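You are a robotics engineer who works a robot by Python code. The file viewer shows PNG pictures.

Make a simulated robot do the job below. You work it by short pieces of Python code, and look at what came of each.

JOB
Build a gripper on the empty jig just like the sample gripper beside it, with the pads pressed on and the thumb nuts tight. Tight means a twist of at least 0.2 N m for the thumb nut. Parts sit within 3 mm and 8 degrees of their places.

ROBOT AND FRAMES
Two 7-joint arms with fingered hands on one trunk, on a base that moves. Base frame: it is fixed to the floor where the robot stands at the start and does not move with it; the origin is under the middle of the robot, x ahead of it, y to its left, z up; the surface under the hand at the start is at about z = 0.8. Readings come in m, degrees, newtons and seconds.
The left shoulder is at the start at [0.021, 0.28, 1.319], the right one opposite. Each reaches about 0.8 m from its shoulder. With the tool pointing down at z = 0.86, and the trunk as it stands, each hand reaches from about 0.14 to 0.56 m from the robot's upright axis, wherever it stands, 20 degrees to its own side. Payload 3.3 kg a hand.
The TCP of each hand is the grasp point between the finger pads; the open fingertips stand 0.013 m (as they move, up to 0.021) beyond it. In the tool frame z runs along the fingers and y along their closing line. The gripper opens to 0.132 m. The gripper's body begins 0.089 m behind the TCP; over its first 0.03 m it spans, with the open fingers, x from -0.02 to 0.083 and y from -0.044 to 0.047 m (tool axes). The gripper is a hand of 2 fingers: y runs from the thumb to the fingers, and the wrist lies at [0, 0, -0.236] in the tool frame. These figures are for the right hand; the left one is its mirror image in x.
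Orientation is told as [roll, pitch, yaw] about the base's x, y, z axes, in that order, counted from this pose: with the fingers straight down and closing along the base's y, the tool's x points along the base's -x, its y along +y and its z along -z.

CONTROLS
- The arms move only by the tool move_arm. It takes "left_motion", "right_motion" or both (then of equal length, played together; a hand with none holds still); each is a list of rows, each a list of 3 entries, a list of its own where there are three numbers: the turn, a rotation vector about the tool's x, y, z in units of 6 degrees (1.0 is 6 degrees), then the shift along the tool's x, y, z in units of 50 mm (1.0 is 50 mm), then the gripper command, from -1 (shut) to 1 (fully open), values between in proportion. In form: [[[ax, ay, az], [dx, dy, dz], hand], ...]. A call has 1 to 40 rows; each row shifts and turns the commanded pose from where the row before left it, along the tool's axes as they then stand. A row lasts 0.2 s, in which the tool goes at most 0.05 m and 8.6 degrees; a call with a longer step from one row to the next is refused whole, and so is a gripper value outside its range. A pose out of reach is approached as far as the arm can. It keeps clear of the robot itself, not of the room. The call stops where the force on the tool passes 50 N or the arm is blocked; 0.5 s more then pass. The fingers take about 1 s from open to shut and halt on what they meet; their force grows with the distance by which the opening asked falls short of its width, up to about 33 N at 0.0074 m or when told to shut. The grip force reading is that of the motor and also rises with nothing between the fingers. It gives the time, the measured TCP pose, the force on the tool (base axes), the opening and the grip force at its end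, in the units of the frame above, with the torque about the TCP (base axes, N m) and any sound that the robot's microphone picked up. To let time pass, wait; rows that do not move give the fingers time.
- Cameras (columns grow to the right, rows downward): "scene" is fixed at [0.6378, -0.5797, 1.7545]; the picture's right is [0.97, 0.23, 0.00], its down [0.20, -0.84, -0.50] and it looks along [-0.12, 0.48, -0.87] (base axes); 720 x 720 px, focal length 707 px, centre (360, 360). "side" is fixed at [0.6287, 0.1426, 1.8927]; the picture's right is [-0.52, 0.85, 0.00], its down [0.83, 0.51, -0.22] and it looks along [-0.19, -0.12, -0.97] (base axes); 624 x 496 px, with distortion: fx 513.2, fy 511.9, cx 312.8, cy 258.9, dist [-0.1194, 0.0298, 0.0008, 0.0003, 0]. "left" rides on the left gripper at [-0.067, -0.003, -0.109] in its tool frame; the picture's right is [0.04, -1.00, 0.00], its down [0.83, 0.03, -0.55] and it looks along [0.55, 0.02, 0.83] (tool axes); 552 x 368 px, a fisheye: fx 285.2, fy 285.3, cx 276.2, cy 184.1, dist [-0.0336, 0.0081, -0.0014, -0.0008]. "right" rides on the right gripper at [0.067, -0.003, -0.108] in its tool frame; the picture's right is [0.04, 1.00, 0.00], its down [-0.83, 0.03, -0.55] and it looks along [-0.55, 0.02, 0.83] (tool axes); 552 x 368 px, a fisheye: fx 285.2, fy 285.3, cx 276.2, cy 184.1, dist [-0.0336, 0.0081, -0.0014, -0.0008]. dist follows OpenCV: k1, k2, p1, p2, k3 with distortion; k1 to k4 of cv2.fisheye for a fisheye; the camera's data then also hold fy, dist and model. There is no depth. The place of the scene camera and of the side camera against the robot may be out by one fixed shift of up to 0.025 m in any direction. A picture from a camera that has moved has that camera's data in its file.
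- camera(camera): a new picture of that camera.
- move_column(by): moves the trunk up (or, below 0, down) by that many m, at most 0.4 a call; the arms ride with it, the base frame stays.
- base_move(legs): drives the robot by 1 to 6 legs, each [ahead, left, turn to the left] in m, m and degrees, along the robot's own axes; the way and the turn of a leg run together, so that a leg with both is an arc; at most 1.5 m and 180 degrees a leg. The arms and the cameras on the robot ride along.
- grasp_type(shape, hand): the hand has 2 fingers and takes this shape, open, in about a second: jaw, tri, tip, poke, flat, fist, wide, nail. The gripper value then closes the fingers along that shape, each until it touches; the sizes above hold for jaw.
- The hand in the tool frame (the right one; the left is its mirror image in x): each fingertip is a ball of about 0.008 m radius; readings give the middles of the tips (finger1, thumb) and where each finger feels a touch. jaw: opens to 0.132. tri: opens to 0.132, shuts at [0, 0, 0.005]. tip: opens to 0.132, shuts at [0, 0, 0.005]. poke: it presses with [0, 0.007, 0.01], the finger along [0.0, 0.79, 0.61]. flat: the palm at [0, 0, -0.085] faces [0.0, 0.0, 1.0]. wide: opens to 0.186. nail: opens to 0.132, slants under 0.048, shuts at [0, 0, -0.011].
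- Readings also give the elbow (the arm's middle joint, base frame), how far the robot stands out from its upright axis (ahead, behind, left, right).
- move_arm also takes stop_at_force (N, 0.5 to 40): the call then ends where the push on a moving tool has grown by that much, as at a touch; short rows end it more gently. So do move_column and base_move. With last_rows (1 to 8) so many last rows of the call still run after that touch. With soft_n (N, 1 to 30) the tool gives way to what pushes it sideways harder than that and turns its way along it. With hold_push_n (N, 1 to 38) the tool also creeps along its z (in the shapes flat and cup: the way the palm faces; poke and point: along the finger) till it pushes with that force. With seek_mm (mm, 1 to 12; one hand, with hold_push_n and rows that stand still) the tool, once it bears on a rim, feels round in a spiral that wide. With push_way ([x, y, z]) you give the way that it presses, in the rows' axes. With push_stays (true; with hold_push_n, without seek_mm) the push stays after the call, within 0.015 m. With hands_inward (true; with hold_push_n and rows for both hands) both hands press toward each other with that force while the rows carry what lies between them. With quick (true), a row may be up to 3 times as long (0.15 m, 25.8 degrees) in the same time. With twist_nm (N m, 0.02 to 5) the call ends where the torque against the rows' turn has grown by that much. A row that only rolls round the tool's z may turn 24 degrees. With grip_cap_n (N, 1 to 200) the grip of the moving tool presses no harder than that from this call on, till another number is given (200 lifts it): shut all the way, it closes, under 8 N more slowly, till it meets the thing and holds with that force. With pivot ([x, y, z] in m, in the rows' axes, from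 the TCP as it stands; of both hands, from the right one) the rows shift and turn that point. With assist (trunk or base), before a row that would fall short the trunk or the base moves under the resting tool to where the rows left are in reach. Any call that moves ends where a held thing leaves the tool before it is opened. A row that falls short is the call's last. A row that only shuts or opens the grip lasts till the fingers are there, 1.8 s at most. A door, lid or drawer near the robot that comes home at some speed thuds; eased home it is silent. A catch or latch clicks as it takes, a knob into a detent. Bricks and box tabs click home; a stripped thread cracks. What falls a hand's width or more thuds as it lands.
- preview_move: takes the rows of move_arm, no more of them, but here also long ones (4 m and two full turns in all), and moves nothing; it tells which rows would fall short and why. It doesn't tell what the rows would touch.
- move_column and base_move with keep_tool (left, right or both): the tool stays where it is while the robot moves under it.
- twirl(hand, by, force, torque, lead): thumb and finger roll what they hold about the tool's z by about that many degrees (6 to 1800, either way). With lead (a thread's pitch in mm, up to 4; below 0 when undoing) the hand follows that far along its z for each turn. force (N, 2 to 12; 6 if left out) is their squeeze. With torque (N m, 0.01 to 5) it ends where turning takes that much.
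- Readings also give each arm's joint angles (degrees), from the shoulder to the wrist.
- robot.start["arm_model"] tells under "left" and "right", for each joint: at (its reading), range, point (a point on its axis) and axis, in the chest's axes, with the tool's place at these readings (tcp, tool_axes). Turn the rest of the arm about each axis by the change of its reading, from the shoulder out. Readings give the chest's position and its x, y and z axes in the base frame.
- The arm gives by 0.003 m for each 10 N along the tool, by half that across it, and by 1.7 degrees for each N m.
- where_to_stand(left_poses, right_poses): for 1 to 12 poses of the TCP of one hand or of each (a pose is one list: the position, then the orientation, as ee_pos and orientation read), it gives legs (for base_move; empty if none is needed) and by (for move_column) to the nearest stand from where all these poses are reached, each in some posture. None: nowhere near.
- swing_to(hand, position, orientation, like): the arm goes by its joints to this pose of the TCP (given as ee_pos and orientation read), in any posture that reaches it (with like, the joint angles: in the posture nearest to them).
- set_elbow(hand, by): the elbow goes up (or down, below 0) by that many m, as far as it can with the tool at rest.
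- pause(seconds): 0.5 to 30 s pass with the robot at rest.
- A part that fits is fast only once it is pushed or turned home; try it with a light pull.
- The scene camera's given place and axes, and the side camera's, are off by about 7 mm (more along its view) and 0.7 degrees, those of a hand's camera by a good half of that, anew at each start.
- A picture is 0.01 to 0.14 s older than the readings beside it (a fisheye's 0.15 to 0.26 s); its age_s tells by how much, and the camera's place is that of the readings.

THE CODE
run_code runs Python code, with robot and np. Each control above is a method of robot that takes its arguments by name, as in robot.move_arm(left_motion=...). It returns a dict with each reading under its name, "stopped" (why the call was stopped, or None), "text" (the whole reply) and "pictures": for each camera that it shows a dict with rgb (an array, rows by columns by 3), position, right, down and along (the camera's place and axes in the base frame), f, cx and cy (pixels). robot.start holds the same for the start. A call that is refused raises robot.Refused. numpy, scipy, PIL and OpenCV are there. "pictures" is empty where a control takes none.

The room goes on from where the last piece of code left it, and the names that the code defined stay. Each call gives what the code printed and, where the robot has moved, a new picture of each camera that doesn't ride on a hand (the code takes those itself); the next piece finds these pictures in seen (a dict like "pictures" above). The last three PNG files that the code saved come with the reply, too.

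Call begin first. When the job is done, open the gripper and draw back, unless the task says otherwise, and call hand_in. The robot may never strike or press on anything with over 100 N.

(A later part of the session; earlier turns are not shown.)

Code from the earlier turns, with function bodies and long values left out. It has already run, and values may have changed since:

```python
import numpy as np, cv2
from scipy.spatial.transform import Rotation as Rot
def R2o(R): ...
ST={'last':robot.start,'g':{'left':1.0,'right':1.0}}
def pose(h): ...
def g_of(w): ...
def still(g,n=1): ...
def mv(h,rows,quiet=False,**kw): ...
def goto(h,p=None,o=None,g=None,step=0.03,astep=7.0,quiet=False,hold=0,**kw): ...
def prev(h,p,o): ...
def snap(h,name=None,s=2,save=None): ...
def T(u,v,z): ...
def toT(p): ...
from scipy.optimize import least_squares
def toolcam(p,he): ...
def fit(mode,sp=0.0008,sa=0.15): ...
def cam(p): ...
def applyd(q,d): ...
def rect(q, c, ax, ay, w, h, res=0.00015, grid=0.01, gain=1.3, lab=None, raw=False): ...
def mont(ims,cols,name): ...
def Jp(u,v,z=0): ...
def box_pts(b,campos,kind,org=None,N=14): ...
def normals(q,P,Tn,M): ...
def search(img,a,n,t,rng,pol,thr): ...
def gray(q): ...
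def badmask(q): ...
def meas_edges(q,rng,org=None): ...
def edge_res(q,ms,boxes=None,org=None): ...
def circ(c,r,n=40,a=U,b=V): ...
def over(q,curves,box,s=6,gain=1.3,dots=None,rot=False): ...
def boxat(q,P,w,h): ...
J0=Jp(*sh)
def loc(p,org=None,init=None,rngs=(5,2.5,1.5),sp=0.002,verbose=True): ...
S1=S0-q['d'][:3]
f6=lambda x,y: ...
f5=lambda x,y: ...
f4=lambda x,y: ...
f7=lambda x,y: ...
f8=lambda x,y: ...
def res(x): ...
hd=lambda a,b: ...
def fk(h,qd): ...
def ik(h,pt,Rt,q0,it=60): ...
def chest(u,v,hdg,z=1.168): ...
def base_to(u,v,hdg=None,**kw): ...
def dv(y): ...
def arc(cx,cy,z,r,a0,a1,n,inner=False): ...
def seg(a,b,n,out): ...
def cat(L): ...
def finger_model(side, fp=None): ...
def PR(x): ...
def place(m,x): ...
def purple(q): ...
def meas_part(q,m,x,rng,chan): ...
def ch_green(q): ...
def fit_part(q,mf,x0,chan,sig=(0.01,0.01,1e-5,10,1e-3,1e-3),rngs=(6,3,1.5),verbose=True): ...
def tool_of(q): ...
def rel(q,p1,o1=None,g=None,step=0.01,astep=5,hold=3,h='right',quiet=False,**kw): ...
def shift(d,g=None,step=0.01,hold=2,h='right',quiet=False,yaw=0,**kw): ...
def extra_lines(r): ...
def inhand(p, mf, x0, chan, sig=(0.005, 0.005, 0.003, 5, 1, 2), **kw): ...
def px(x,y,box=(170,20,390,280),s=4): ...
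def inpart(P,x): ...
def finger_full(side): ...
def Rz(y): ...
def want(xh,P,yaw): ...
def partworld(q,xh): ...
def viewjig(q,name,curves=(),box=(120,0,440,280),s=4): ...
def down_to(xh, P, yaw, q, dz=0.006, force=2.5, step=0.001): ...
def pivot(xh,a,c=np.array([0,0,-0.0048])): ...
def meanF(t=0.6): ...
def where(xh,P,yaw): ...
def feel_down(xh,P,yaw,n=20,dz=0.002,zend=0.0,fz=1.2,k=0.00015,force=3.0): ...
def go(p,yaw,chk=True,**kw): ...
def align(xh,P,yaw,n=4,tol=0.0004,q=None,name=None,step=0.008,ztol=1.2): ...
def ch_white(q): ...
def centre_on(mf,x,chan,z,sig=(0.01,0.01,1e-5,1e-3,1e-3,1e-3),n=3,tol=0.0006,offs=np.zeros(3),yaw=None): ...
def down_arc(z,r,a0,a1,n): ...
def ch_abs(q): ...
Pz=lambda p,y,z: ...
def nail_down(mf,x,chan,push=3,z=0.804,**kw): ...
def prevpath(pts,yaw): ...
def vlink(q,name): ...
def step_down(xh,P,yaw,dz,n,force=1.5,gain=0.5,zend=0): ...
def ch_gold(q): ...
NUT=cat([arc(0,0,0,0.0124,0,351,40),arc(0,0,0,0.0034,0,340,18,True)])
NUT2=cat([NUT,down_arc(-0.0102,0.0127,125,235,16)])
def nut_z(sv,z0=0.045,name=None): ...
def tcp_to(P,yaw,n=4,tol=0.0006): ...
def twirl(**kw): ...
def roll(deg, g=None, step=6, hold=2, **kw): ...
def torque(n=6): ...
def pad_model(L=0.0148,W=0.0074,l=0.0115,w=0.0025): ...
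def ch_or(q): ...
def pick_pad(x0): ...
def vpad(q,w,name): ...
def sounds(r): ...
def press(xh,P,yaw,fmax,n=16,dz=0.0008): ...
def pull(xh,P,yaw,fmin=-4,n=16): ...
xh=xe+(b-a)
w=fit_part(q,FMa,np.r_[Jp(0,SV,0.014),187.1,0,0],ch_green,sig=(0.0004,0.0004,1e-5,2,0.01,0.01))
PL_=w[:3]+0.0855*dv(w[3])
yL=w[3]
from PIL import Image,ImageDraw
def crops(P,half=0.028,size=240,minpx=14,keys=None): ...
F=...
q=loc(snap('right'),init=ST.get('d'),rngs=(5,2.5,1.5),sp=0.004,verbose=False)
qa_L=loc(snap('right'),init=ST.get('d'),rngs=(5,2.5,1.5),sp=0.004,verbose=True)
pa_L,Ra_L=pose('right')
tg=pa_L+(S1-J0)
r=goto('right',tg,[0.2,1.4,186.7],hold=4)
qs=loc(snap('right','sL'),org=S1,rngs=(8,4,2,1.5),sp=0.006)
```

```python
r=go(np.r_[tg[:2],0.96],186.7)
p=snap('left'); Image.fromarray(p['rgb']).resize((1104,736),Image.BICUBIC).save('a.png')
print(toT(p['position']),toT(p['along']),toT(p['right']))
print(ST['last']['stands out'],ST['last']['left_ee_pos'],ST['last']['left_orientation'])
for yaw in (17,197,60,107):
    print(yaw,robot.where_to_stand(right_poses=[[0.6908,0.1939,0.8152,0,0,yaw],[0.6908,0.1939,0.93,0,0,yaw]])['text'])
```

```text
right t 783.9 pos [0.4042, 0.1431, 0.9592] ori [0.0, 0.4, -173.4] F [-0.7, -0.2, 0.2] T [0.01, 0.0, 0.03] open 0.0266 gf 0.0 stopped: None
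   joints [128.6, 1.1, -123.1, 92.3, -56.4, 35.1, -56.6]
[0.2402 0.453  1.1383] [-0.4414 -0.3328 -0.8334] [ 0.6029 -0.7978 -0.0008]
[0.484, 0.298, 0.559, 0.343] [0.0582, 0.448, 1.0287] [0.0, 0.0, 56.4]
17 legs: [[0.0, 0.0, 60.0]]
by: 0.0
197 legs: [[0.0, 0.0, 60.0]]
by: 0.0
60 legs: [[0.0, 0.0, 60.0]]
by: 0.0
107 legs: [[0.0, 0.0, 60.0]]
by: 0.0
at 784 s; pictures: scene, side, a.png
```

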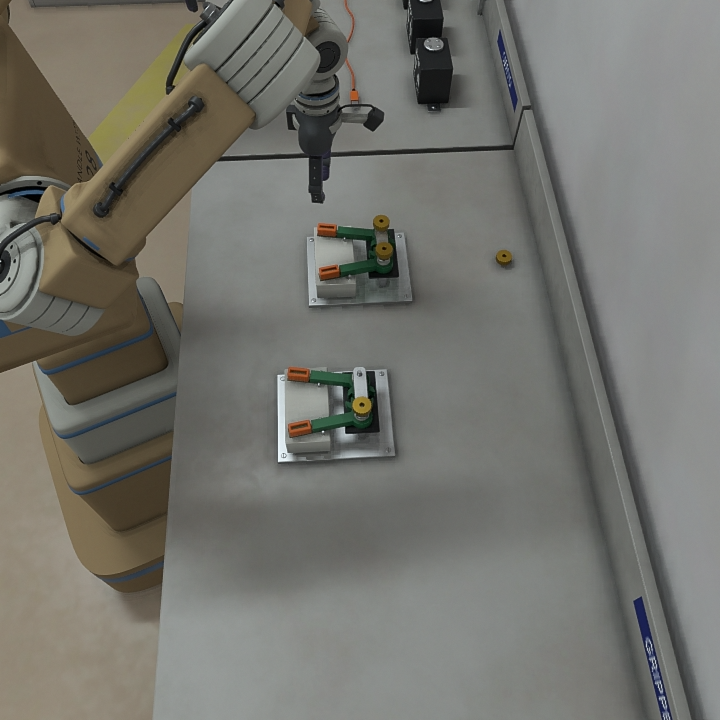

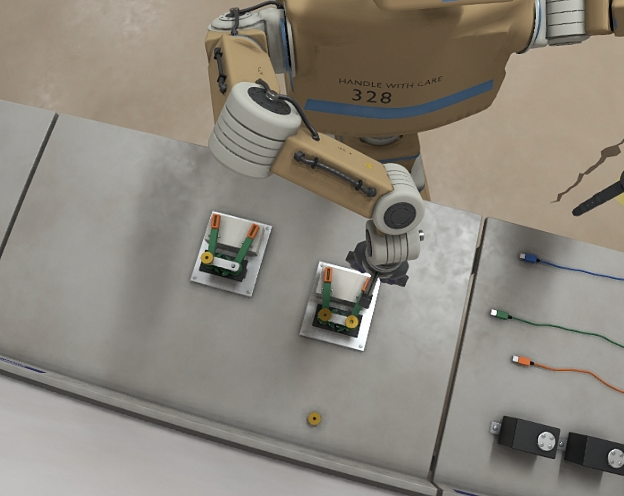

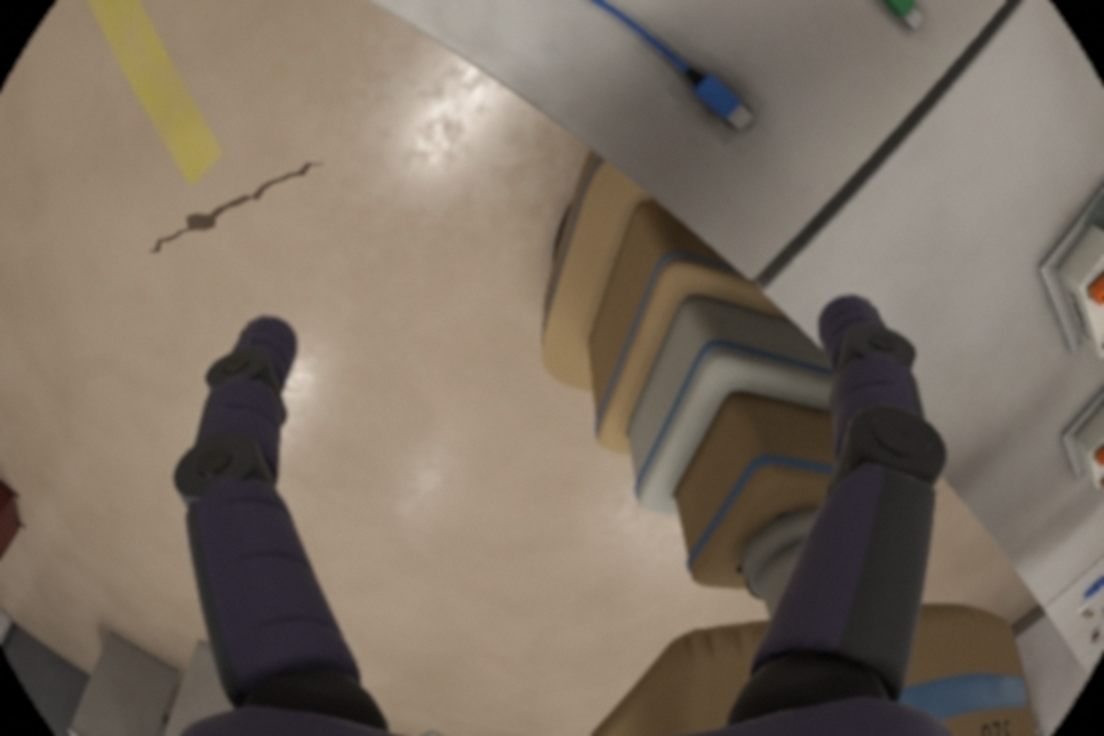

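```python
pl0=np.array(ST['last']['left_ee_pos']); ol0=list(ST['last']['left_orientation'])
for P,o in [(T(-0.08,0.50,0.95),[0,-70,0]),(T(-0.05,0.48,0.95),[0,-65,0]),(T(-0.1,0.55,0.95),[0,-65,10])]:
    print(prev('left',P,o))
```

```text
left hand would fall short: row 3, 4, 5, 6, 7, 8, 9, 10, 11 (row 3: joint 1, 5 at its end (1 is at the shoulder); short by 0.027 m and 8.0 degrees; another posture of the arm reaches the last pose; with assist the robot looks for a place from which the rows are in reach)
left fingertips at the last pose, as now bent (base frame): [[-0.217, 0.529, 0.948], [-0.217, 0.38, 0.948]]
left hand would fall short: row 3, 4, 5, 6, 7, 8, 9, 10, 11 (row 3: joint 1, 5 at its end (1 is at the shoulder); short by 0.018 m and 6.0 degrees; another posture of the arm reaches the last pose; with assist the robot looks for a place from which the rows are in reach)
left fingertips at the last pose, as now bent (base frame): [[-0.183, 0.519, 0.948], [-0.183, 0.37, 0.948]]
left hand would fall short: row 2, 3, 4, 5, 6, 7, 8, 9, 10 (row 2: joint 1, 5 at its end (1 is at the shoulder); short by 0.009 m and 2.0 degrees; another posture of the arm reaches the last pose; with assist the robot looks for a place from which the rows are in reach)
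left fingertips at the last pose, as now bent (base frame): [[-0.264, 0.571, 0.947], [-0.238, 0.424, 0.947]]
at 784 s; pictures: scene, side
```

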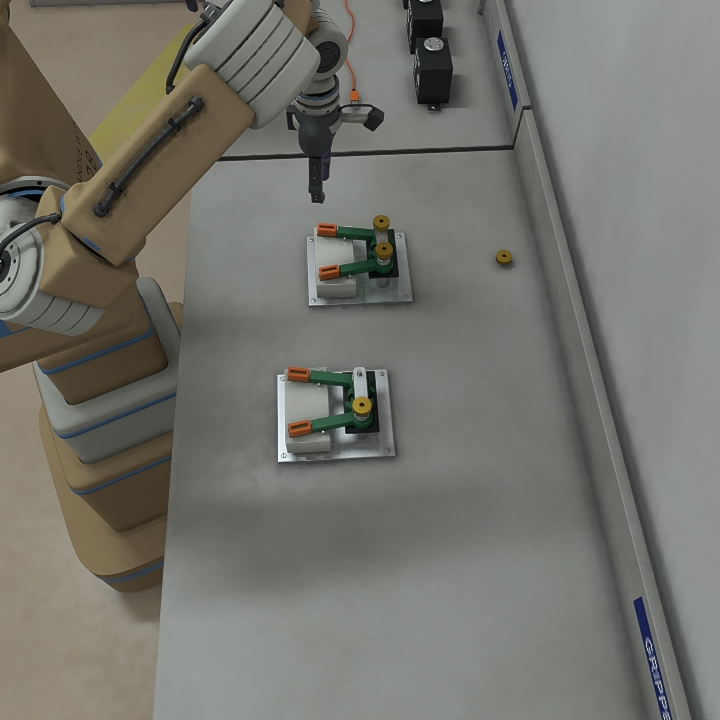

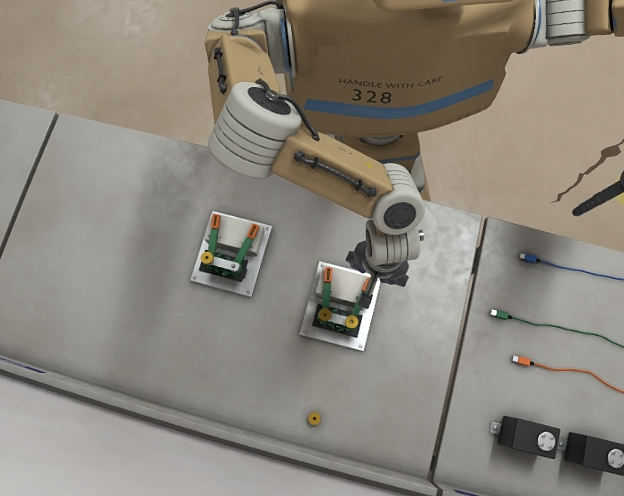

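```python
for P,o in [(T(-0.15,0.55,0.85),[0,0,160]),(T(-0.15,0.55,0.85),[0,0,130]),(T(-0.15,0.55,0.85),[0,0,-100]),(T(-0.05,0.6,0.85),[0,-45,56])]:
    print(prev('left',P,o).split('\n')[0])
print([ (j['range']) for j in robot.start['arm_model']['left']['joints']] if 'joints' in robot.start['arm_model']['left'] else robot.start['arm_model']['left'])
```

```text
left hand would fall short: row 4, 5, 6, 7, 8, 9, 10, 11, 12, 13 (row 4: joint 3, 5 at its end (1 is at the shoulder); short by 0.028 m and 7.0 degrees; another posture of the arm reaches the last pose; with assist the robot looks for a place from which the rows are in reach)
left hand would fall short: row 3, 4, 5, 6, 7, 8, 9, 10 (row 3: joint 3, 5 at its end (1 is at the shoulder); short by 0.024 m and 4.0 degrees; another posture of the arm reaches the last pose; with assist the robot looks for a place from which the rows are in reach)
left hand would fall short: row 5, 6, 7, 8, 9, 10, 11, 12, 13, 15, 16, 17, 18, 19, 20 (row 5: joint 3, 5 at its end (1 is at the shoulder); short by 0.006 m and 2.0 degrees; another posture of the arm reaches the last pose; with assist the robot looks for a place from which the rows are in reach)
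left hand would fall short: row 3, 4, 5, 6, 7, 8 (row 3: joint 1, 3, 5 at its end (1 is at the shoulder); short by 0.04 m and 5.0 degrees; another posture of the arm reaches the last pose; with assist the robot looks for a place from which the rows are in reach)
{'at': [119.32, 21.8, -113.51, 94.35, -75.94, 25.66, -109.8], 'range': [[-66.0, 170.0], [-23.0, 147.0], [-147.0, 147.0], [2.0, 144.0], [-84.0, 84.0], [-115.0, 115.0], [-172.0, 172.0]], 'point': [[0.0146, 0.2135, 0.0011], [0.0146, 0.2796, 0.0011], [0.0851, 0.312, 0.0411], [0.2637, 0.3636, 0.1294], [0.3728, 0.1986, 0.0997], [0.4024, 0.2089, 0.0362], [0.4031, 0.2089, -0.0188]], 'axis': [[0.0, -1.0, -0.0005], [-0.4932, -0.0004, 0.8699], [-0.8077, -0.3711, -0.4581], [0.3234, 0.3707, -0.8706], [-0.8427, -0.3056, -0.4432], [-0.3388, 0.9408, -0.0044], [-0.0121, 0.0003, 0.9999]], 'slides': [False, False, False, False, False, False, False], 'tcp': [0.4053, 0.2089, -0.2001], 'tool_axes': [[-0.9999, -0.0001, -0.0121], [-0.0001, 1.0, -0.0003], [0.0121, -0.0003, -0.9999]]}
at 784 s; pictures: scene, side
```

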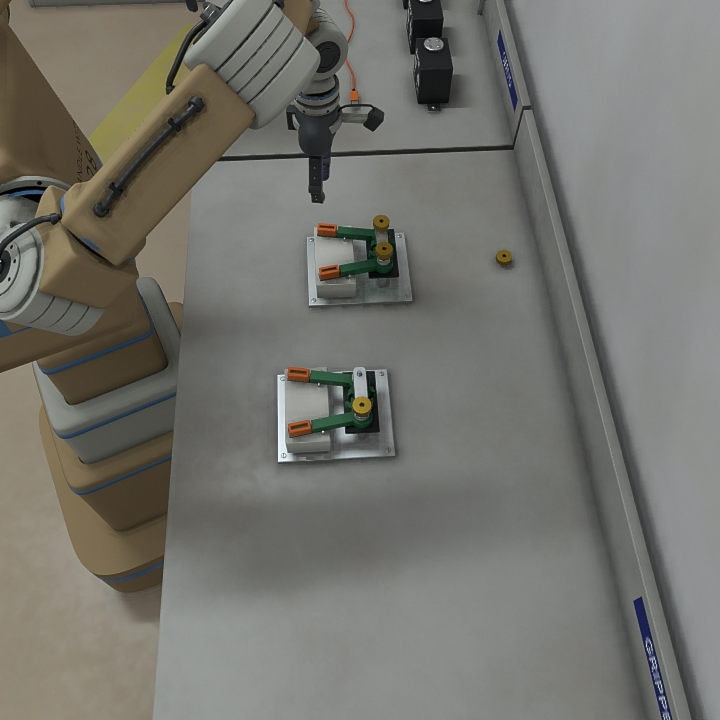

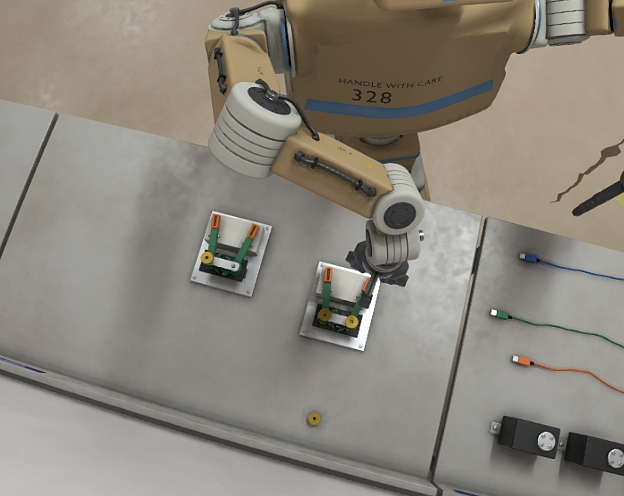

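```python
r=base_to(-0.25,-0.04)
pl=np.array(ST['last']['left_ee_pos']); print(prev('left',pl,[0,0,165]).split('\n')[0])
r=goto('left',pl,[0,0,165],hold=3)
p=snap('left','under'); Image.fromarray(p['rgb']).resize((1104,736),Image.BICUBIC).save('a.png')
print(toT(p['position']),toT(p['along']))
```

```text
base [-0.2531 -0.0486] 39.0 stopped None
every row is in reach
left t 790.2 pos [-0.2, 0.3706, 1.0295] ori [0.1, -0.1, 164.8] F [-0.1, 0.6, -0.3] T [-0.05, 0.01, -0.02] open 0.1318 gf 0.1 stopped: None
[-0.1387  0.4502  1.1379] [ 0.4546 -0.3139 -0.8335]
at 790 s; pictures: scene, side, a.png
```

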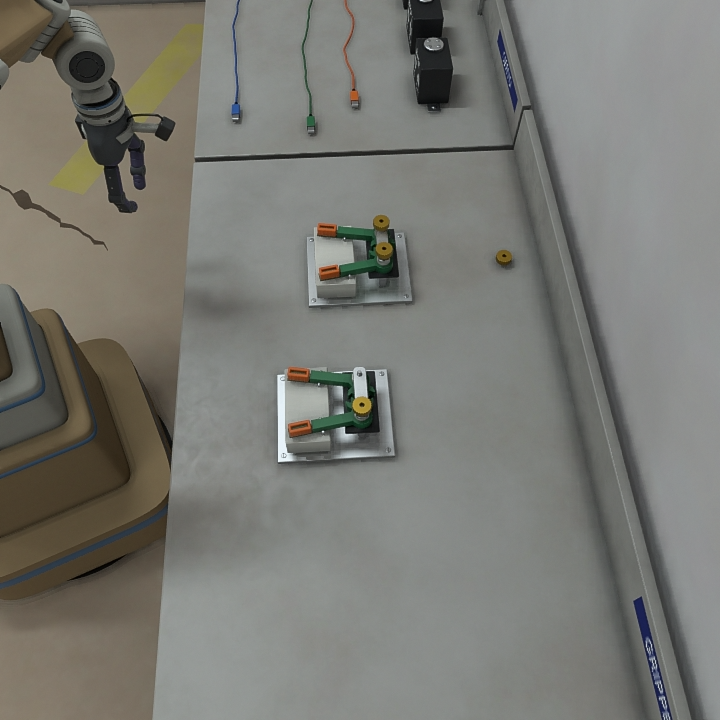

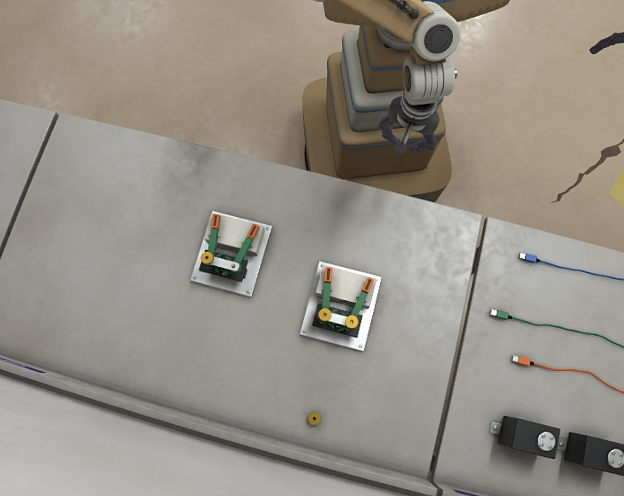

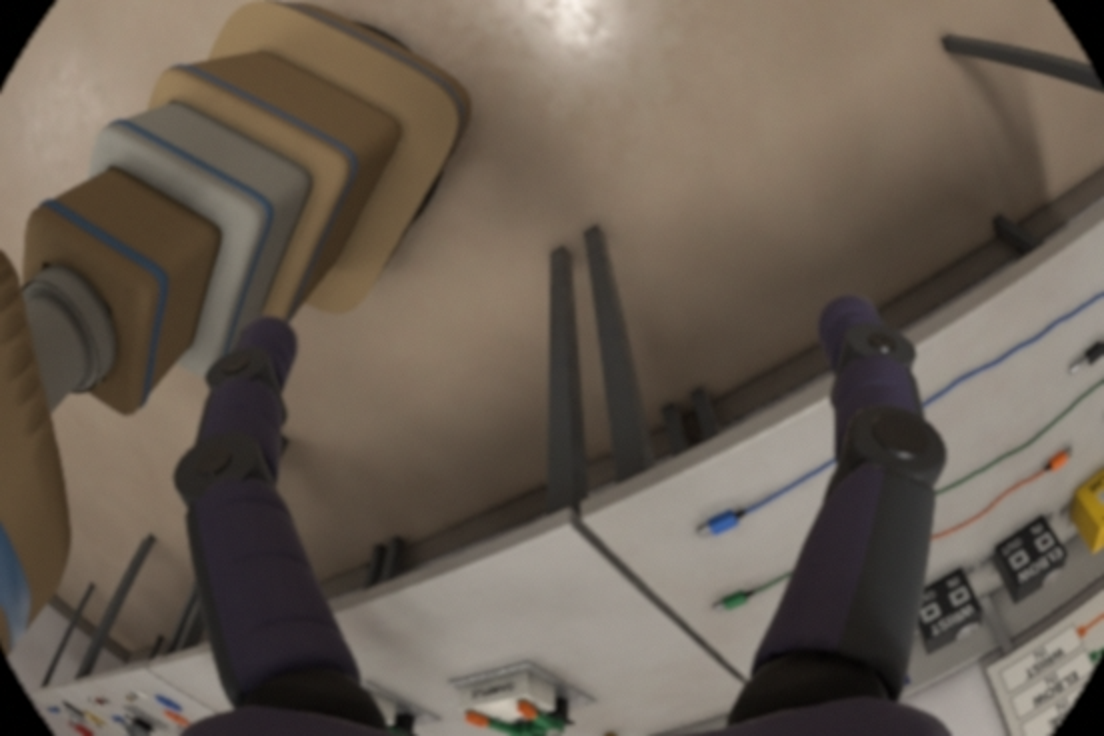

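```python
import cv2
def ray(p,uv):
    K=np.array([[p['f'],0,p['cx']],[0,p.get('fy',p['f']),p['cy']],[0,0,1.]])
    n=cv2.fisheye.undistortPoints(np.array([[uv]],float),K,np.array(p['dist'],float))[0,0]
    return n[0]*np.array(p['right'])+n[1]*np.array(p['down'])+np.array(p['along'])
def onz(p,uv,z):
    d=ray(p,uv); o=np.array(p['position']); return o+d*(z-o[2])/d[2]
x,y,h=ST['last']['robot x, y, heading']; Rb=Rot.from_euler('z',-h,degrees=True).as_matrix()
for nm,uv,z in [('leg1',(560,250),0),('leg2',(595,229),0),('leg3',(948,42),0),('leg4',(285,440),0),('cornerFL',(468,105),0.12),('cornerFR',(335,312),0.2),('cornerBL',(245,5),0.2),('front',(420,215),0.03)]:
    P=onz(p,np.array(uv)/2,z); print(nm,toT(P).round(3),'in base',(Rb@(P-[x,y,0])).round(3))
```

```text
leg1 [0.242 0.206 0.   ] in base [0.554 0.051 0.   ]
leg2 [ 0.243  0.294 -0.   ] in base [ 0.588  0.132 -0.   ]
leg3 [0.259 1.254 0.   ] in base [0.962 1.016 0.   ]
leg4 [ 0.251 -0.758  0.   ] in base [ 0.201 -0.846  0.   ]
cornerFL [-0.125  0.258  0.12 ] in base [0.233 0.237 0.12 ]
cornerFR [ 0.023 -0.18   0.2  ] in base [ 0.207 -0.225  0.2  ]
cornerBL [-0.541  0.084  0.2  ] in base [-0.217  0.231  0.2  ]
front [-0.001  0.022  0.03 ] in base [ 0.26  -0.029  0.03 ]
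at 790 s; pictures: none, as the robot has not moved
```

```python
r=goto('left',pl,[0,0,56],hold=1)
r=base_to(-0.25,-0.105,95)
r=base_to(0.0,-0.105,stop_at_force=10)
print(r['stands out'],r['right_ee_pos'],r['right_orientation'],r['right_joint angles'])
NB=np.array([0.6908,0.1939,0.8149])
for yaw in (17,45,70,107):
    print(yaw,prev('right',np.r_[NB[:2],0.93],[0,0,yaw]).split('\n')[0])
```

```text
left t 793.8 pos [-0.2008, 0.3673, 1.0278] ori [-0.1, 0.0, 56.3] F [0.5, 0.0, 0.1] T [0.0, -0.02, 0.03] open 0.1318 gf 0.0 stopped: None
base [-0.2516 -0.1004] 95.2 stopped None
base [ 0.001  -0.1049] 95.3 stopped None
[0.484, 0.309, 0.555, 0.343] [0.0835, 0.3081, 0.9607] [0.2, 0.2, -116.7] [128.6, 1.0, -123.2, 92.1, -56.4, 35.1, -56.6]
17 right hand would fall short: row 10, 11, 12, 13, 14, 15, 16, 17 (row 10: joint 3, 7 at its end (1 is at the shoulder); short by 0.018 m and 4.0 degrees; another posture of the arm reaches the last pose; with assist the robot looks for a place from which the rows are in reach)
45 right hand would fall short: row 11, 12, 13, 14, 15, 16, 17, 18, 19, 20, 21 (row 11: joint 3, 7 at its end (1 is at the shoulder); short by 0.009 m and 2.0 degrees; another posture of the arm reaches the last pose; with assist the robot looks for a place from which the rows are in reach)
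70 right hand would fall short: row 14, 15, 16, 17, 18, 19, 20 (row 14: joint 3, 5 at its end (1 is at the shoulder); short by 0.011 m and 3.0 degrees; another posture of the arm reaches the last pose; with assist the robot looks for a place from which the rows are in reach)
107 right hand would fall short: row 12, 13, 14, 15, 16, 17 (row 12: joint 3, 5 at its end (1 is at the shoulder); short by 0.028 m and 6.0 degrees; another posture of the arm reaches the last pose; with assist the robot looks for a place from which the rows are in reach)
at 803 s; pictures: scene, side
```

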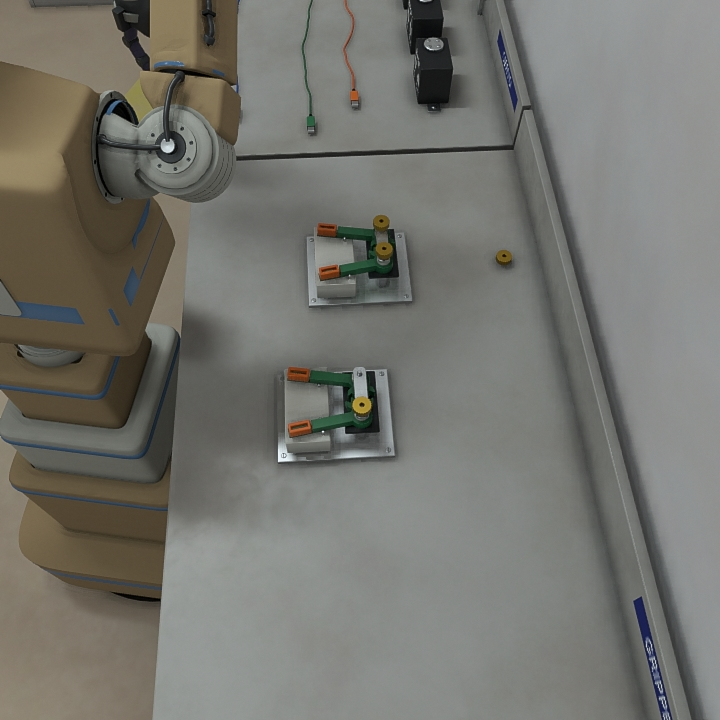

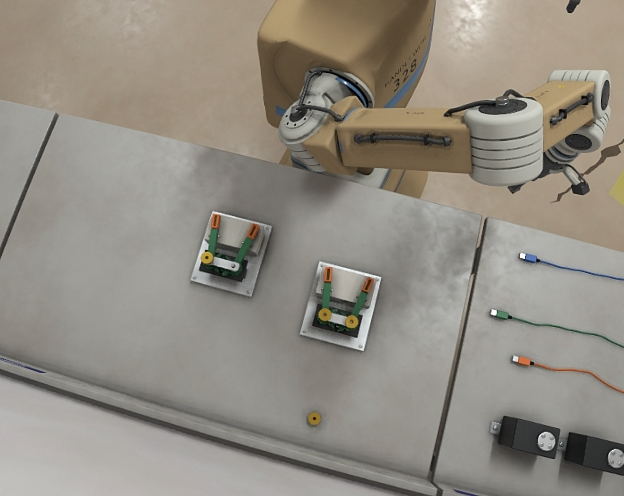

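```python
AM=robot.start['arm_model']['right']; at=np.array(AM['at']); rngJ=np.array(AM['range']); ptsJ=np.array(AM['point']); axJ=np.array(AM['axis'])
print(at,rngJ.tolist())
def fk(j,cp,cR):
    R=np.eye(3); t=np.zeros(3); P=[]
    for i in range(7):
        P.append(R@ptsJ[i]+t)
        Ri=Rot.from_rotvec(axJ[i]/np.linalg.norm(axJ[i])*np.radians(j[i]-at[i])).as_matrix()
        t=R@(ptsJ[i]-Ri@ptsJ[i])+t; R=R@Ri
    p=R@np.array(AM['tcp'])+t; Rt=R@np.array(AM['tool_axes']).T
    return cp+cR@p,cR@Rt,[cp+cR@x for x in P]
L=ST['last']; cp=np.array(L['chest position']); cR=np.array(L['chest axes']).T
p_,R_,P_=fk(L['right_joint angles'],cp,cR); print(p_,L['right_ee_pos'],R2o(R_),P_[3],L['right_elbow'])
def Ro(yaw): return Rot.from_euler('z',yaw,degrees=True).as_matrix()@np.diag([-1.,1,-1])
def ik(p,R,j0,cp,cR,wreg=1e-4):
    def f(j):
        a,b_,_=fk(j,cp,cR); return np.r_[(a-p)*10,Rot.from_matrix(b_@R.T).as_rotvec(),(j-j0)*wreg]
    s=least_squares(f,np.clip(j0,rngJ[:,0]+2.1,rngJ[:,1]-2.1),bounds=(rngJ[:,0]+2,rngJ[:,1]-2),max_nfev=60)
    return s.x,np.linalg.norm(s.fun[:6])
rs=np.random.RandomState(0); sols=[]
for k in range(40):
    j,e=ik(np.r_[NB[:2],0.8152],Ro(45),rs.uniform(rngJ[:,0],rngJ[:,1]),cp,cR,1e-5)
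    if e<2e-3: sols.append(j)
for j in sorted(sols,key=lambda j:j[0]): print(j.round(0),toT(fk(j,cp,cR)[2][3]).round(2))
```

```text
[ 121.42    6.76 -119.97   96.24  -61.03   27.85   88.46] [[-66.0, 170.0], [-23.0, 147.0], [-147.0, 147.0], [2.0, 144.0], [-84.0, 84.0], [-115.0, 115.0], [-172.0, 172.0]]
[0.086  0.3034 0.9637] [0.0835, 0.3081, 0.9607] [  -0.1049    0.4741 -116.757 ] [0.2637 0.1935 1.3308] [0.2668, 0.1961, 1.33]
[-64.  93.  49.  64. -75.   9.  28.] [ 0.57 -0.15  1.17]
[-61. 134. -53.  76.  37.  30. 100.] [ 0.54 -0.01  1.24]
[-45.  94.  26.  65. -72.  11.  30.] [ 0.57 -0.15  1.17]
[-43. 124. -38.  79.  -3.  34.  75.] [ 0.55 -0.07  1.26]
[-36. 118. -30.  78. -21.  33.  64.] [ 0.56 -0.09  1.25]
[-31. 111. -22.  76. -37.  30.  54.] [ 0.56 -0.12  1.24]
[-30. 111. -22.  76. -38.  29.  53.] [ 0.56 -0.12  1.24]
[ 55.  87. -63.  61. -80.   3.  25.] [ 0.57 -0.15  1.15]
[ 63.  87. -72.  61. -79.   4.  25.] [ 0.57 -0.15  1.16]
[ 88.  40. 100.  60.  82.   1. 131.] [0.52 0.03 1.15]
[ 95.  41. 108.  65.  73.  11. 124.] [0.53 0.03 1.17]
[  96.   87. -109.   63.  -77.    7.   27.] [ 0.57 -0.15  1.16]
[ 98.  41. 110.  66.  70.  13. 122.] [0.53 0.02 1.18]
[105.  42. 116.  70.  60.  21. 115.] [0.53 0.02 1.2 ]
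[105.  42. 116.  70.  59.  21. 115.] [0.53 0.02 1.2 ]
[114.  45. 124.  74.  44.  27. 105.] [0.53 0.   1.23]
[118.  46. 127.  76.  37.  30. 101.] [ 0.54 -0.01  1.24]
[119.  47. 127.  76.  36.  30. 100.] [ 0.54 -0.01  1.24]
[127.  50. 133.  78.  20.  33.  90.] [ 0.54 -0.03  1.25]
[127.  50. 134.  78.  20.  33.  89.] [ 0.54 -0.03  1.25]
[139.  58. 144.  79.  -8.  34.  72.] [ 0.55 -0.07  1.26]
at 803 s; pictures: none, as the robot has not moved
```

```python
x,y,h=L['robot x, y, heading']
def chest_at(u,v,hd):
    Rz=Rot.from_euler('z',hd-h,degrees=True).as_matrix(); return T(u,v,0)+Rz@(cp-np.array([x,y,0])),Rz@cR
def best(p,R,cp_,cR_,j0):
    def f(j):
        a,b_,_=fk(j,cp_,cR_); mid=rngJ.mean(1); hw=(rngJ[:,1]-rngJ[:,0])/2
        return np.r_[(a-p)*100,10*Rot.from_matrix(b_@R.T).as_rotvec(),0.05*((j-mid)/hw)**4]
    s=least_squares(f,j0,bounds=(rngJ[:,0],rngJ[:,1]),max_nfev=100); return s.x,np.linalg.norm(s.fun[:3])*10
for st in [(0,-0.105,95),(0,-0.07,85),(0,-0.055,78),(0,-0.05,70)]:
    c_,R_=chest_at(*st)
    for z in (0.8152,0.93):
        j,e=best(np.r_[NB[:2],z],Ro(45),c_,R_,np.array([110,60,-125,60,-70,20,40.])); print(st,z,j.round(0),'err mm',round(e,1))
```

```text
(0, -0.105, 95) 0.8152 [  90.   87. -103.   62.  -77.    7.   26.] err mm 0.0
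(0, -0.105, 95) 0.93 [ 128.   72. -147.   41.  -84.   27.   15.] err mm 41.6
(0, -0.07, 85) 0.8152 [  99.   72. -118.   57.  -73.   14.   27.] err mm 0.0
(0, -0.07, 85) 0.93 [ 135.   67. -147.   59.  -84.   22.   26.] err mm 0.2
(0, -0.055, 78) 0.8152 [  97.   58. -121.   47.  -71.   20.   25.] err mm 0.0
(0, -0.055, 78) 0.93 [ 122.   55. -141.   51.  -81.   30.   24.] err mm 0.0
(0, -0.05, 70) 0.8152 [  92.   36. -138.   27.  -64.   42.   27.] err mm 0.0
(0, -0.05, 70) 0.93 [ 108.   34. -147.   28.  -78.   48.   18.] err mm 0.3
at 803 s; pictures: none, as the robot has not moved
```

```python
r=base_to(0.0,-0.105,78,stop_at_force=10)
r=base_to(0.0,-0.055,stop_at_force=10)
print(r['right_ee_pos'],r['right_orientation'],r['right_joint angles'])
for z in (0.93,0.9):
  for yaw in (45,70,107):
    print(z,yaw,prev('right',np.r_[NB[:2],z],[0,0,yaw]).split('\n')[0])
```

```text
base [ 0.0026 -0.1045] 78.5 stopped None
base [-0.0032 -0.055 ] 78.6 stopped None
[0.1875, 0.3202, 0.9611] [0.0, 0.3, -134.1] [128.6, 1.1, -123.1, 92.4, -56.4, 35.0, -56.6]
0.93 45 right hand would fall short: row 12, 13, 14, 15, 16, 17, 18, 19, 20, 21, 22, 23 (row 12: joint 3, 7 at its end (1 is at the shoulder); short by 0.02 m and 7.0 degrees; another posture of the arm reaches the last pose; with assist the robot looks for a place from which the rows are in reach)
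0.93 70 every row is in reach
0.93 107 every row is in reach
0.9 45 right hand would fall short: row 12, 13, 14, 15, 16, 17, 18, 19, 20, 21, 22, 23 (row 12: joint 3, 7 at its end (1 is at the shoulder); short by 0.02 m and 6.0 degrees; another posture of the arm reaches the last pose; with assist the robot looks for a place from which the rows are in reach)
0.9 70 every row is in reach
0.9 107 every row is in reach
at 807 s; pictures: scene, side
```

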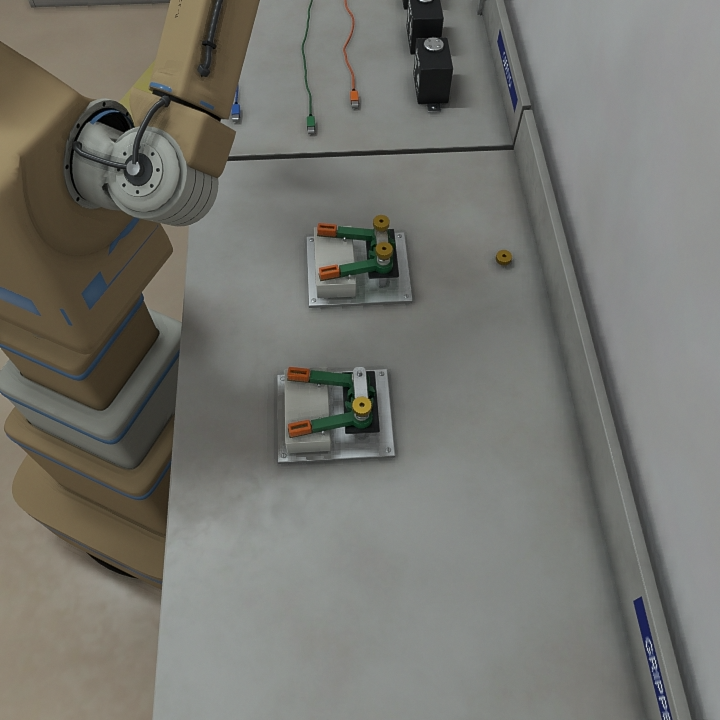

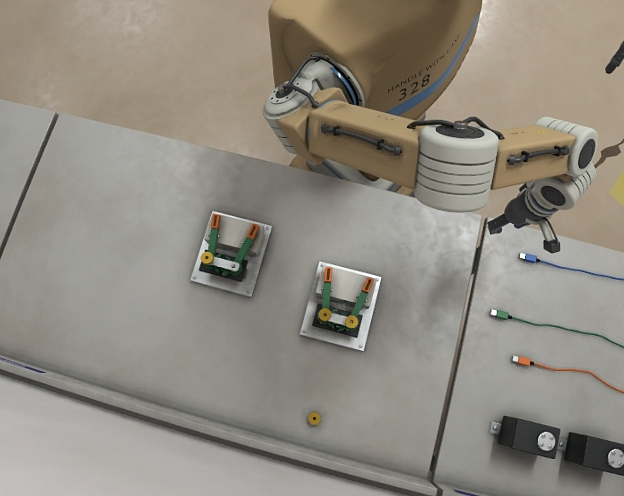

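```python
r=go(T(0.63,0.02,0.945),70)
r=mv('right',still(g_of(0.036),3),quiet=True)
r=go(np.r_[NB[:2],0.92],40,stop_at_force=5)
r=go(np.r_[NB[:2],0.865],40,stop_at_force=5,hold=3)
q=cam(snap('right','nb0')); xn=fit_part(q,NUT,np.r_[NB,0,0,0],ch_gold,sig=(0.01,0.01,1e-5,1e-3,1e-3,1e-3),rngs=(10,5,2,1.5))
over(q,[place(NUT,xn)[0]],(100,0,450,300),3,rot=True,gain=1.1).save('a.png')
```

```text
right t 813.2 pos [0.5958, 0.205, 0.9431] ori [0.0, 0.1, 70.3] F [0.1, -0.4, 0.1] T [-0.02, 0.03, 0.02] open 0.0266 gf 0.0 stopped: None
   joints [135.8, 59.6, -139.3, 86.0, -81.8, 21.1, 27.1]
right t 818.6 pos [0.6927, 0.1945, 0.9181] ori [0.1, 0.2, 40.0] F [0.0, 0.7, -0.9] T [0.01, 0.02, 0.0] open 0.0361 gf 0.2 stopped: None
   joints [122.7, 55.8, -142.7, 53.1, -78.8, 29.1, 30.8]
right t 821.5 pos [0.6883, 0.1926, 0.8647] ori [-0.1, 0.1, 40.2] F [-0.1, -0.1, -0.4] T [0.02, 0.0, -0.04] open 0.0361 gf 0.1 stopped: None
   joints [114.9, 59.0, -138.5, 57.0, -71.7, 25.0, 35.6]
part [692.4  193.54 814.9 ] [ 0.  0. -0.] n 52 of 58 med 0.25
at 822 s; pictures: scene, side, a.png
```

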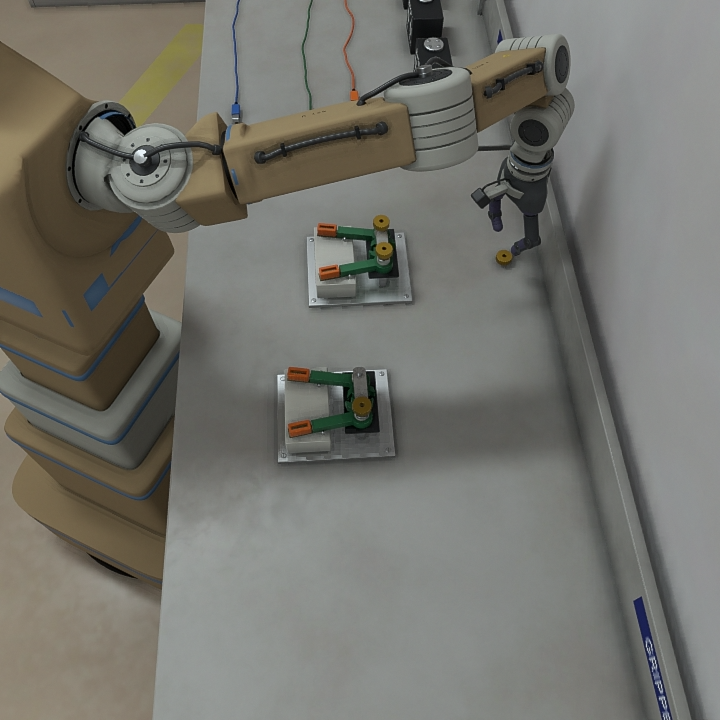

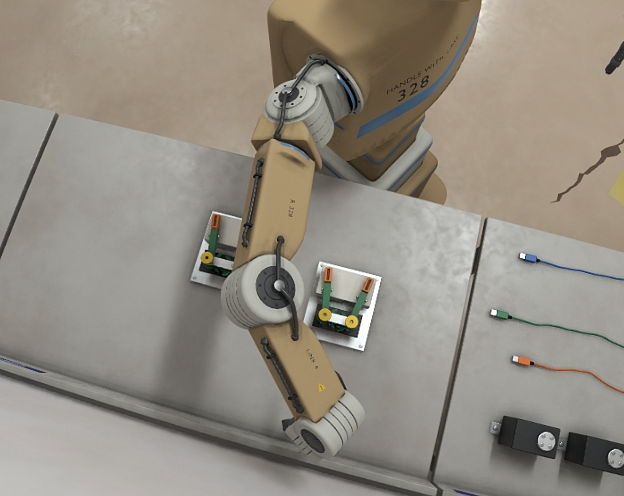

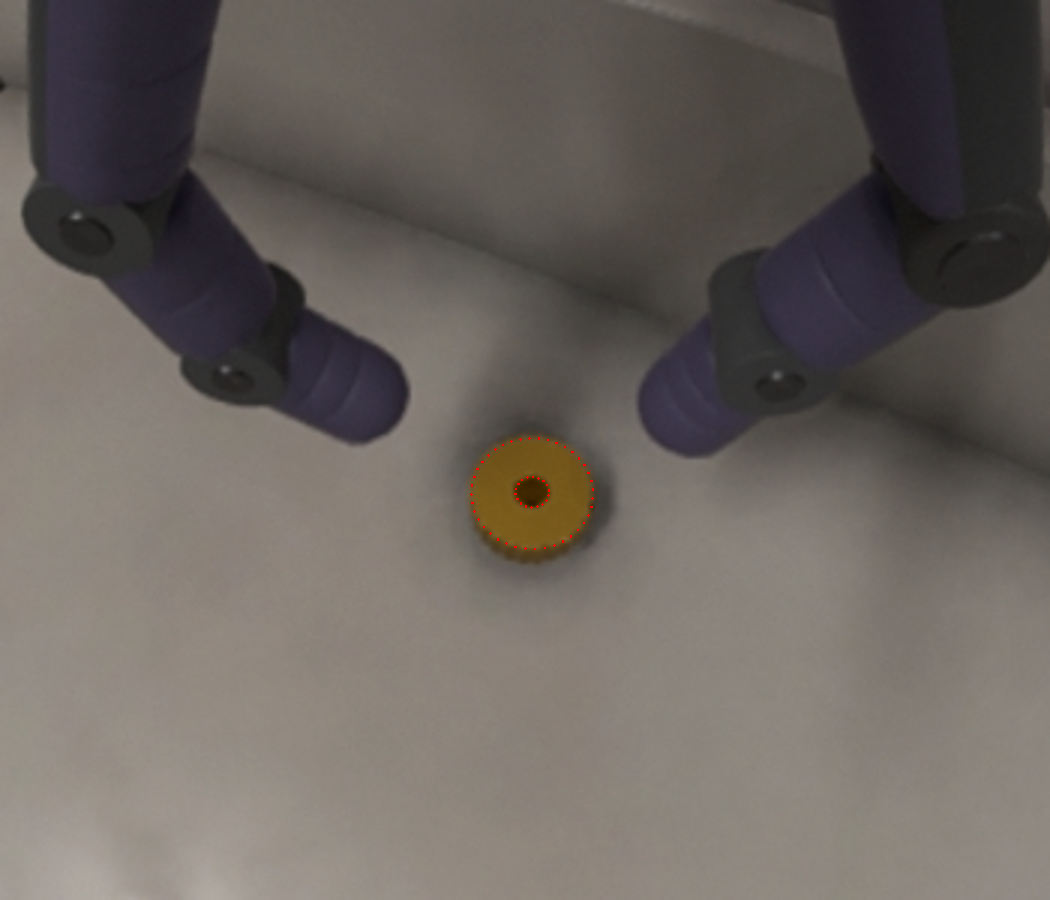

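```python
sn=(0.01,0.01,1e-5,1e-3,1e-3,1e-3)
xn,q=centre_on(NUT,xn,ch_gold,0.835,sig=sn,n=1,tol=0)
xn,q=centre_on(NUT,xn,ch_gold,0.8152,sig=sn,n=5,tol=0.0006)
p=snap('right','nb1'); p0,R=tool_of(cam(p)); print('tcp',p0,R2o(R),ST['last']['right_ft_force'])
xe,qe=inhand(p,NUT,[0,0,0.8149-p0[2],0,0,0],ch_gold,sig=(0.005,0.005,1e-5,1e-3,1e-3,1e-3))
xf,_=inhand(p,NUT,xe,ch_gold,sig=(0.005,0.005,0.005,1e-3,1e-3,1e-3))
over(qe,[place(NUT,xe)[0]],(210,100,350,230),6,rot=True,gain=1.3).save('a.png')
```

```text
to go [  4.79  -0.17 -30.09] yaw 0.0
   to go [-0.78  0.76 -2.91] yaw 0.0
   to go [ -0.78   0.75 -22.71] yaw 0.0
   to go [-0.79 -2.64 -0.08] yaw 0.0
   to go [ 0.73  0.39 -0.92] yaw 0.0
   to go [ 0.73  0.43 -0.87] yaw 0.0
   to go [-0.16  0.3   0.43] yaw 0.0
tcp [0.6925 0.1922 0.8148] [-0.3073 -0.2046 40.0719] [0.3, 0.3, 0.1]
part [-0.03  0.37  0.14] [ 0.  0. -0.] n 54 of 58 med 0.29
part [-0.85  0.32  1.48] [ 0.  0. -0.] n 54 of 58 med 0.18
at 829 s; pictures: scene, side, a.png
```

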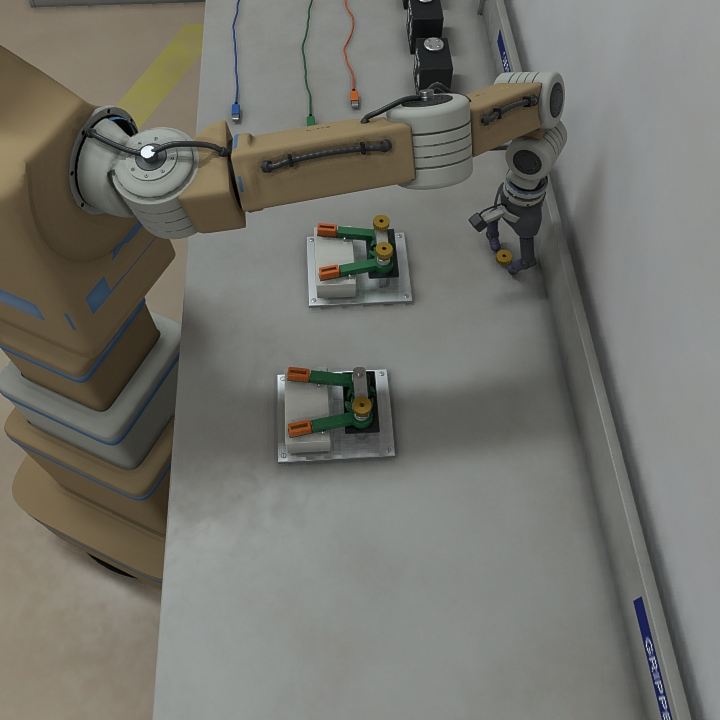

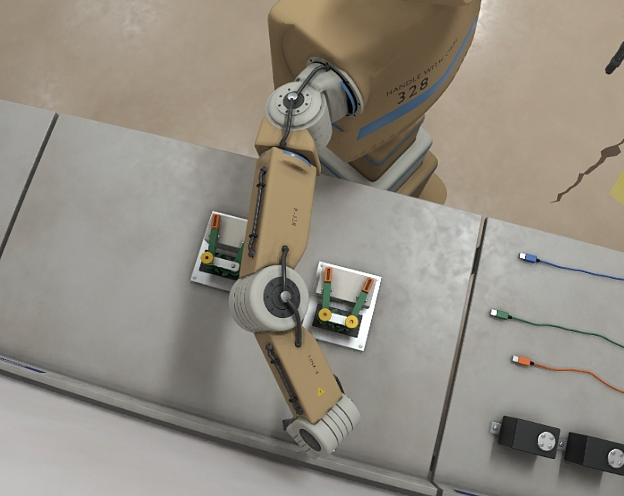

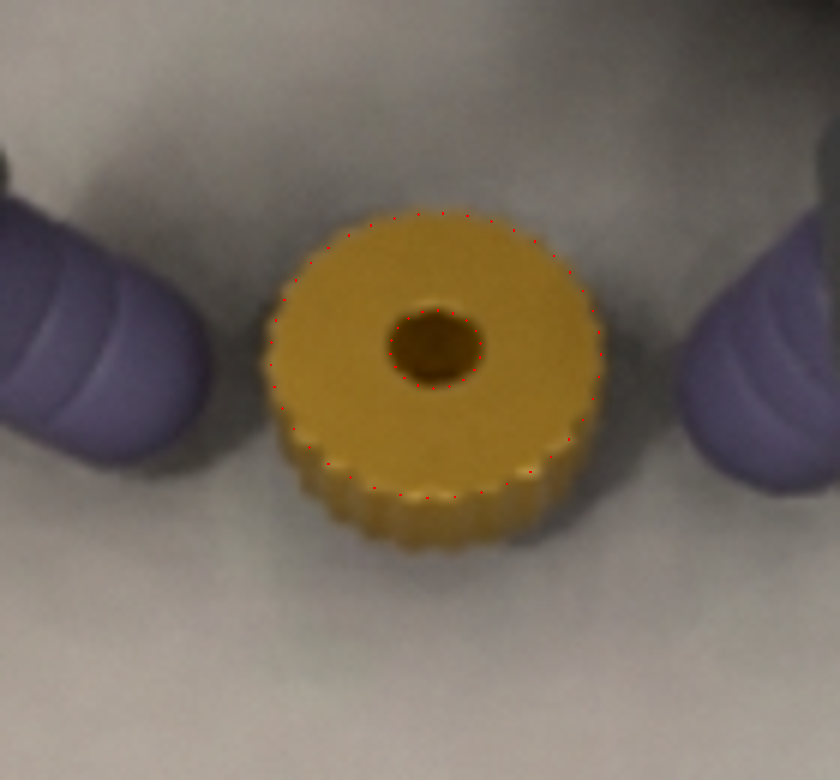

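```python
r=mv('right',still(-1,5),grip_cap_n=12); extra_lines(r)
r=shift([0,0,0.024],step=0.008,hold=3); extra_lines(r)
ph=snap('right','nb2')
xh,qh=inhand(ph,NUT,xf,ch_gold,sig=(0.005,0.005,0.002,1e-3,4,4))
a,_=inhand(p,NUT2,xf,ch_gold,sig=(0.005,0.005,0.002,1e-3,4,4),rngs=(4,2,1.5))
b,_=inhand(ph,NUT2,xh,ch_gold,sig=(0.005,0.005,0.002,1e-3,4,4),rngs=(4,2,1.5))
mont([over(qe,[place(NUT2,a)[0]],(210,100,350,230),5,rot=True,gain=1.3),over(qh,[place(NUT2,b)[0]],(210,100,350,230),5,rot=True,gain=1.3)],2,'a.png')
```

```text
right t 831.0 pos [0.6928, 0.1918, 0.8151] ori [-0.3, -0.2, 40.1] F [0.3, 0.8, 0.3] T [0.01, 0.01, 0.01] open 0.0216 gf 11.9 stopped: None
   | right_mean force: [-0.08, 0.04, 0.22]
   | right_fingertips: [[0.0007, 0.0196, 0.005], [-0.0005, -0.018, 0.0038]]
   | right_touch: [[-0.0013, 0.0133, 0.0052], [0.0008, -0.011, 0.0044]]
right t 832.3 pos [0.6925, 0.1921, 0.8398] ori [-0.3, -0.2, 40.1] F [-0.4, 0.3, 0.0] T [0.02, -0.06, -0.01] open 0.0216 gf 12.2 stopped: None
   | right_mean force: [-0.18, -0.54, -0.43]
   | right_fingertips: [[0.0007, 0.0196, 0.005], [-0.0005, -0.018, 0.0038]]
   | right_touch: [[0.0, 0.0128, 0.0044], [0.001, -0.0122, 0.0042]]
part [-0.46  0.43  1.31] [ 0.    0.12 -0.72] n 46 of 58 med 0.19
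part [ 0.84  0.37 -1.34] [-0.    0.59 -4.09] n 70 of 74 med 0.33
part [ 1.07  0.57 -1.26] [ 0.   -0.23 -4.02] n 62 of 74 med 0.26
at 832 s; pictures: scene, side, a.png
```

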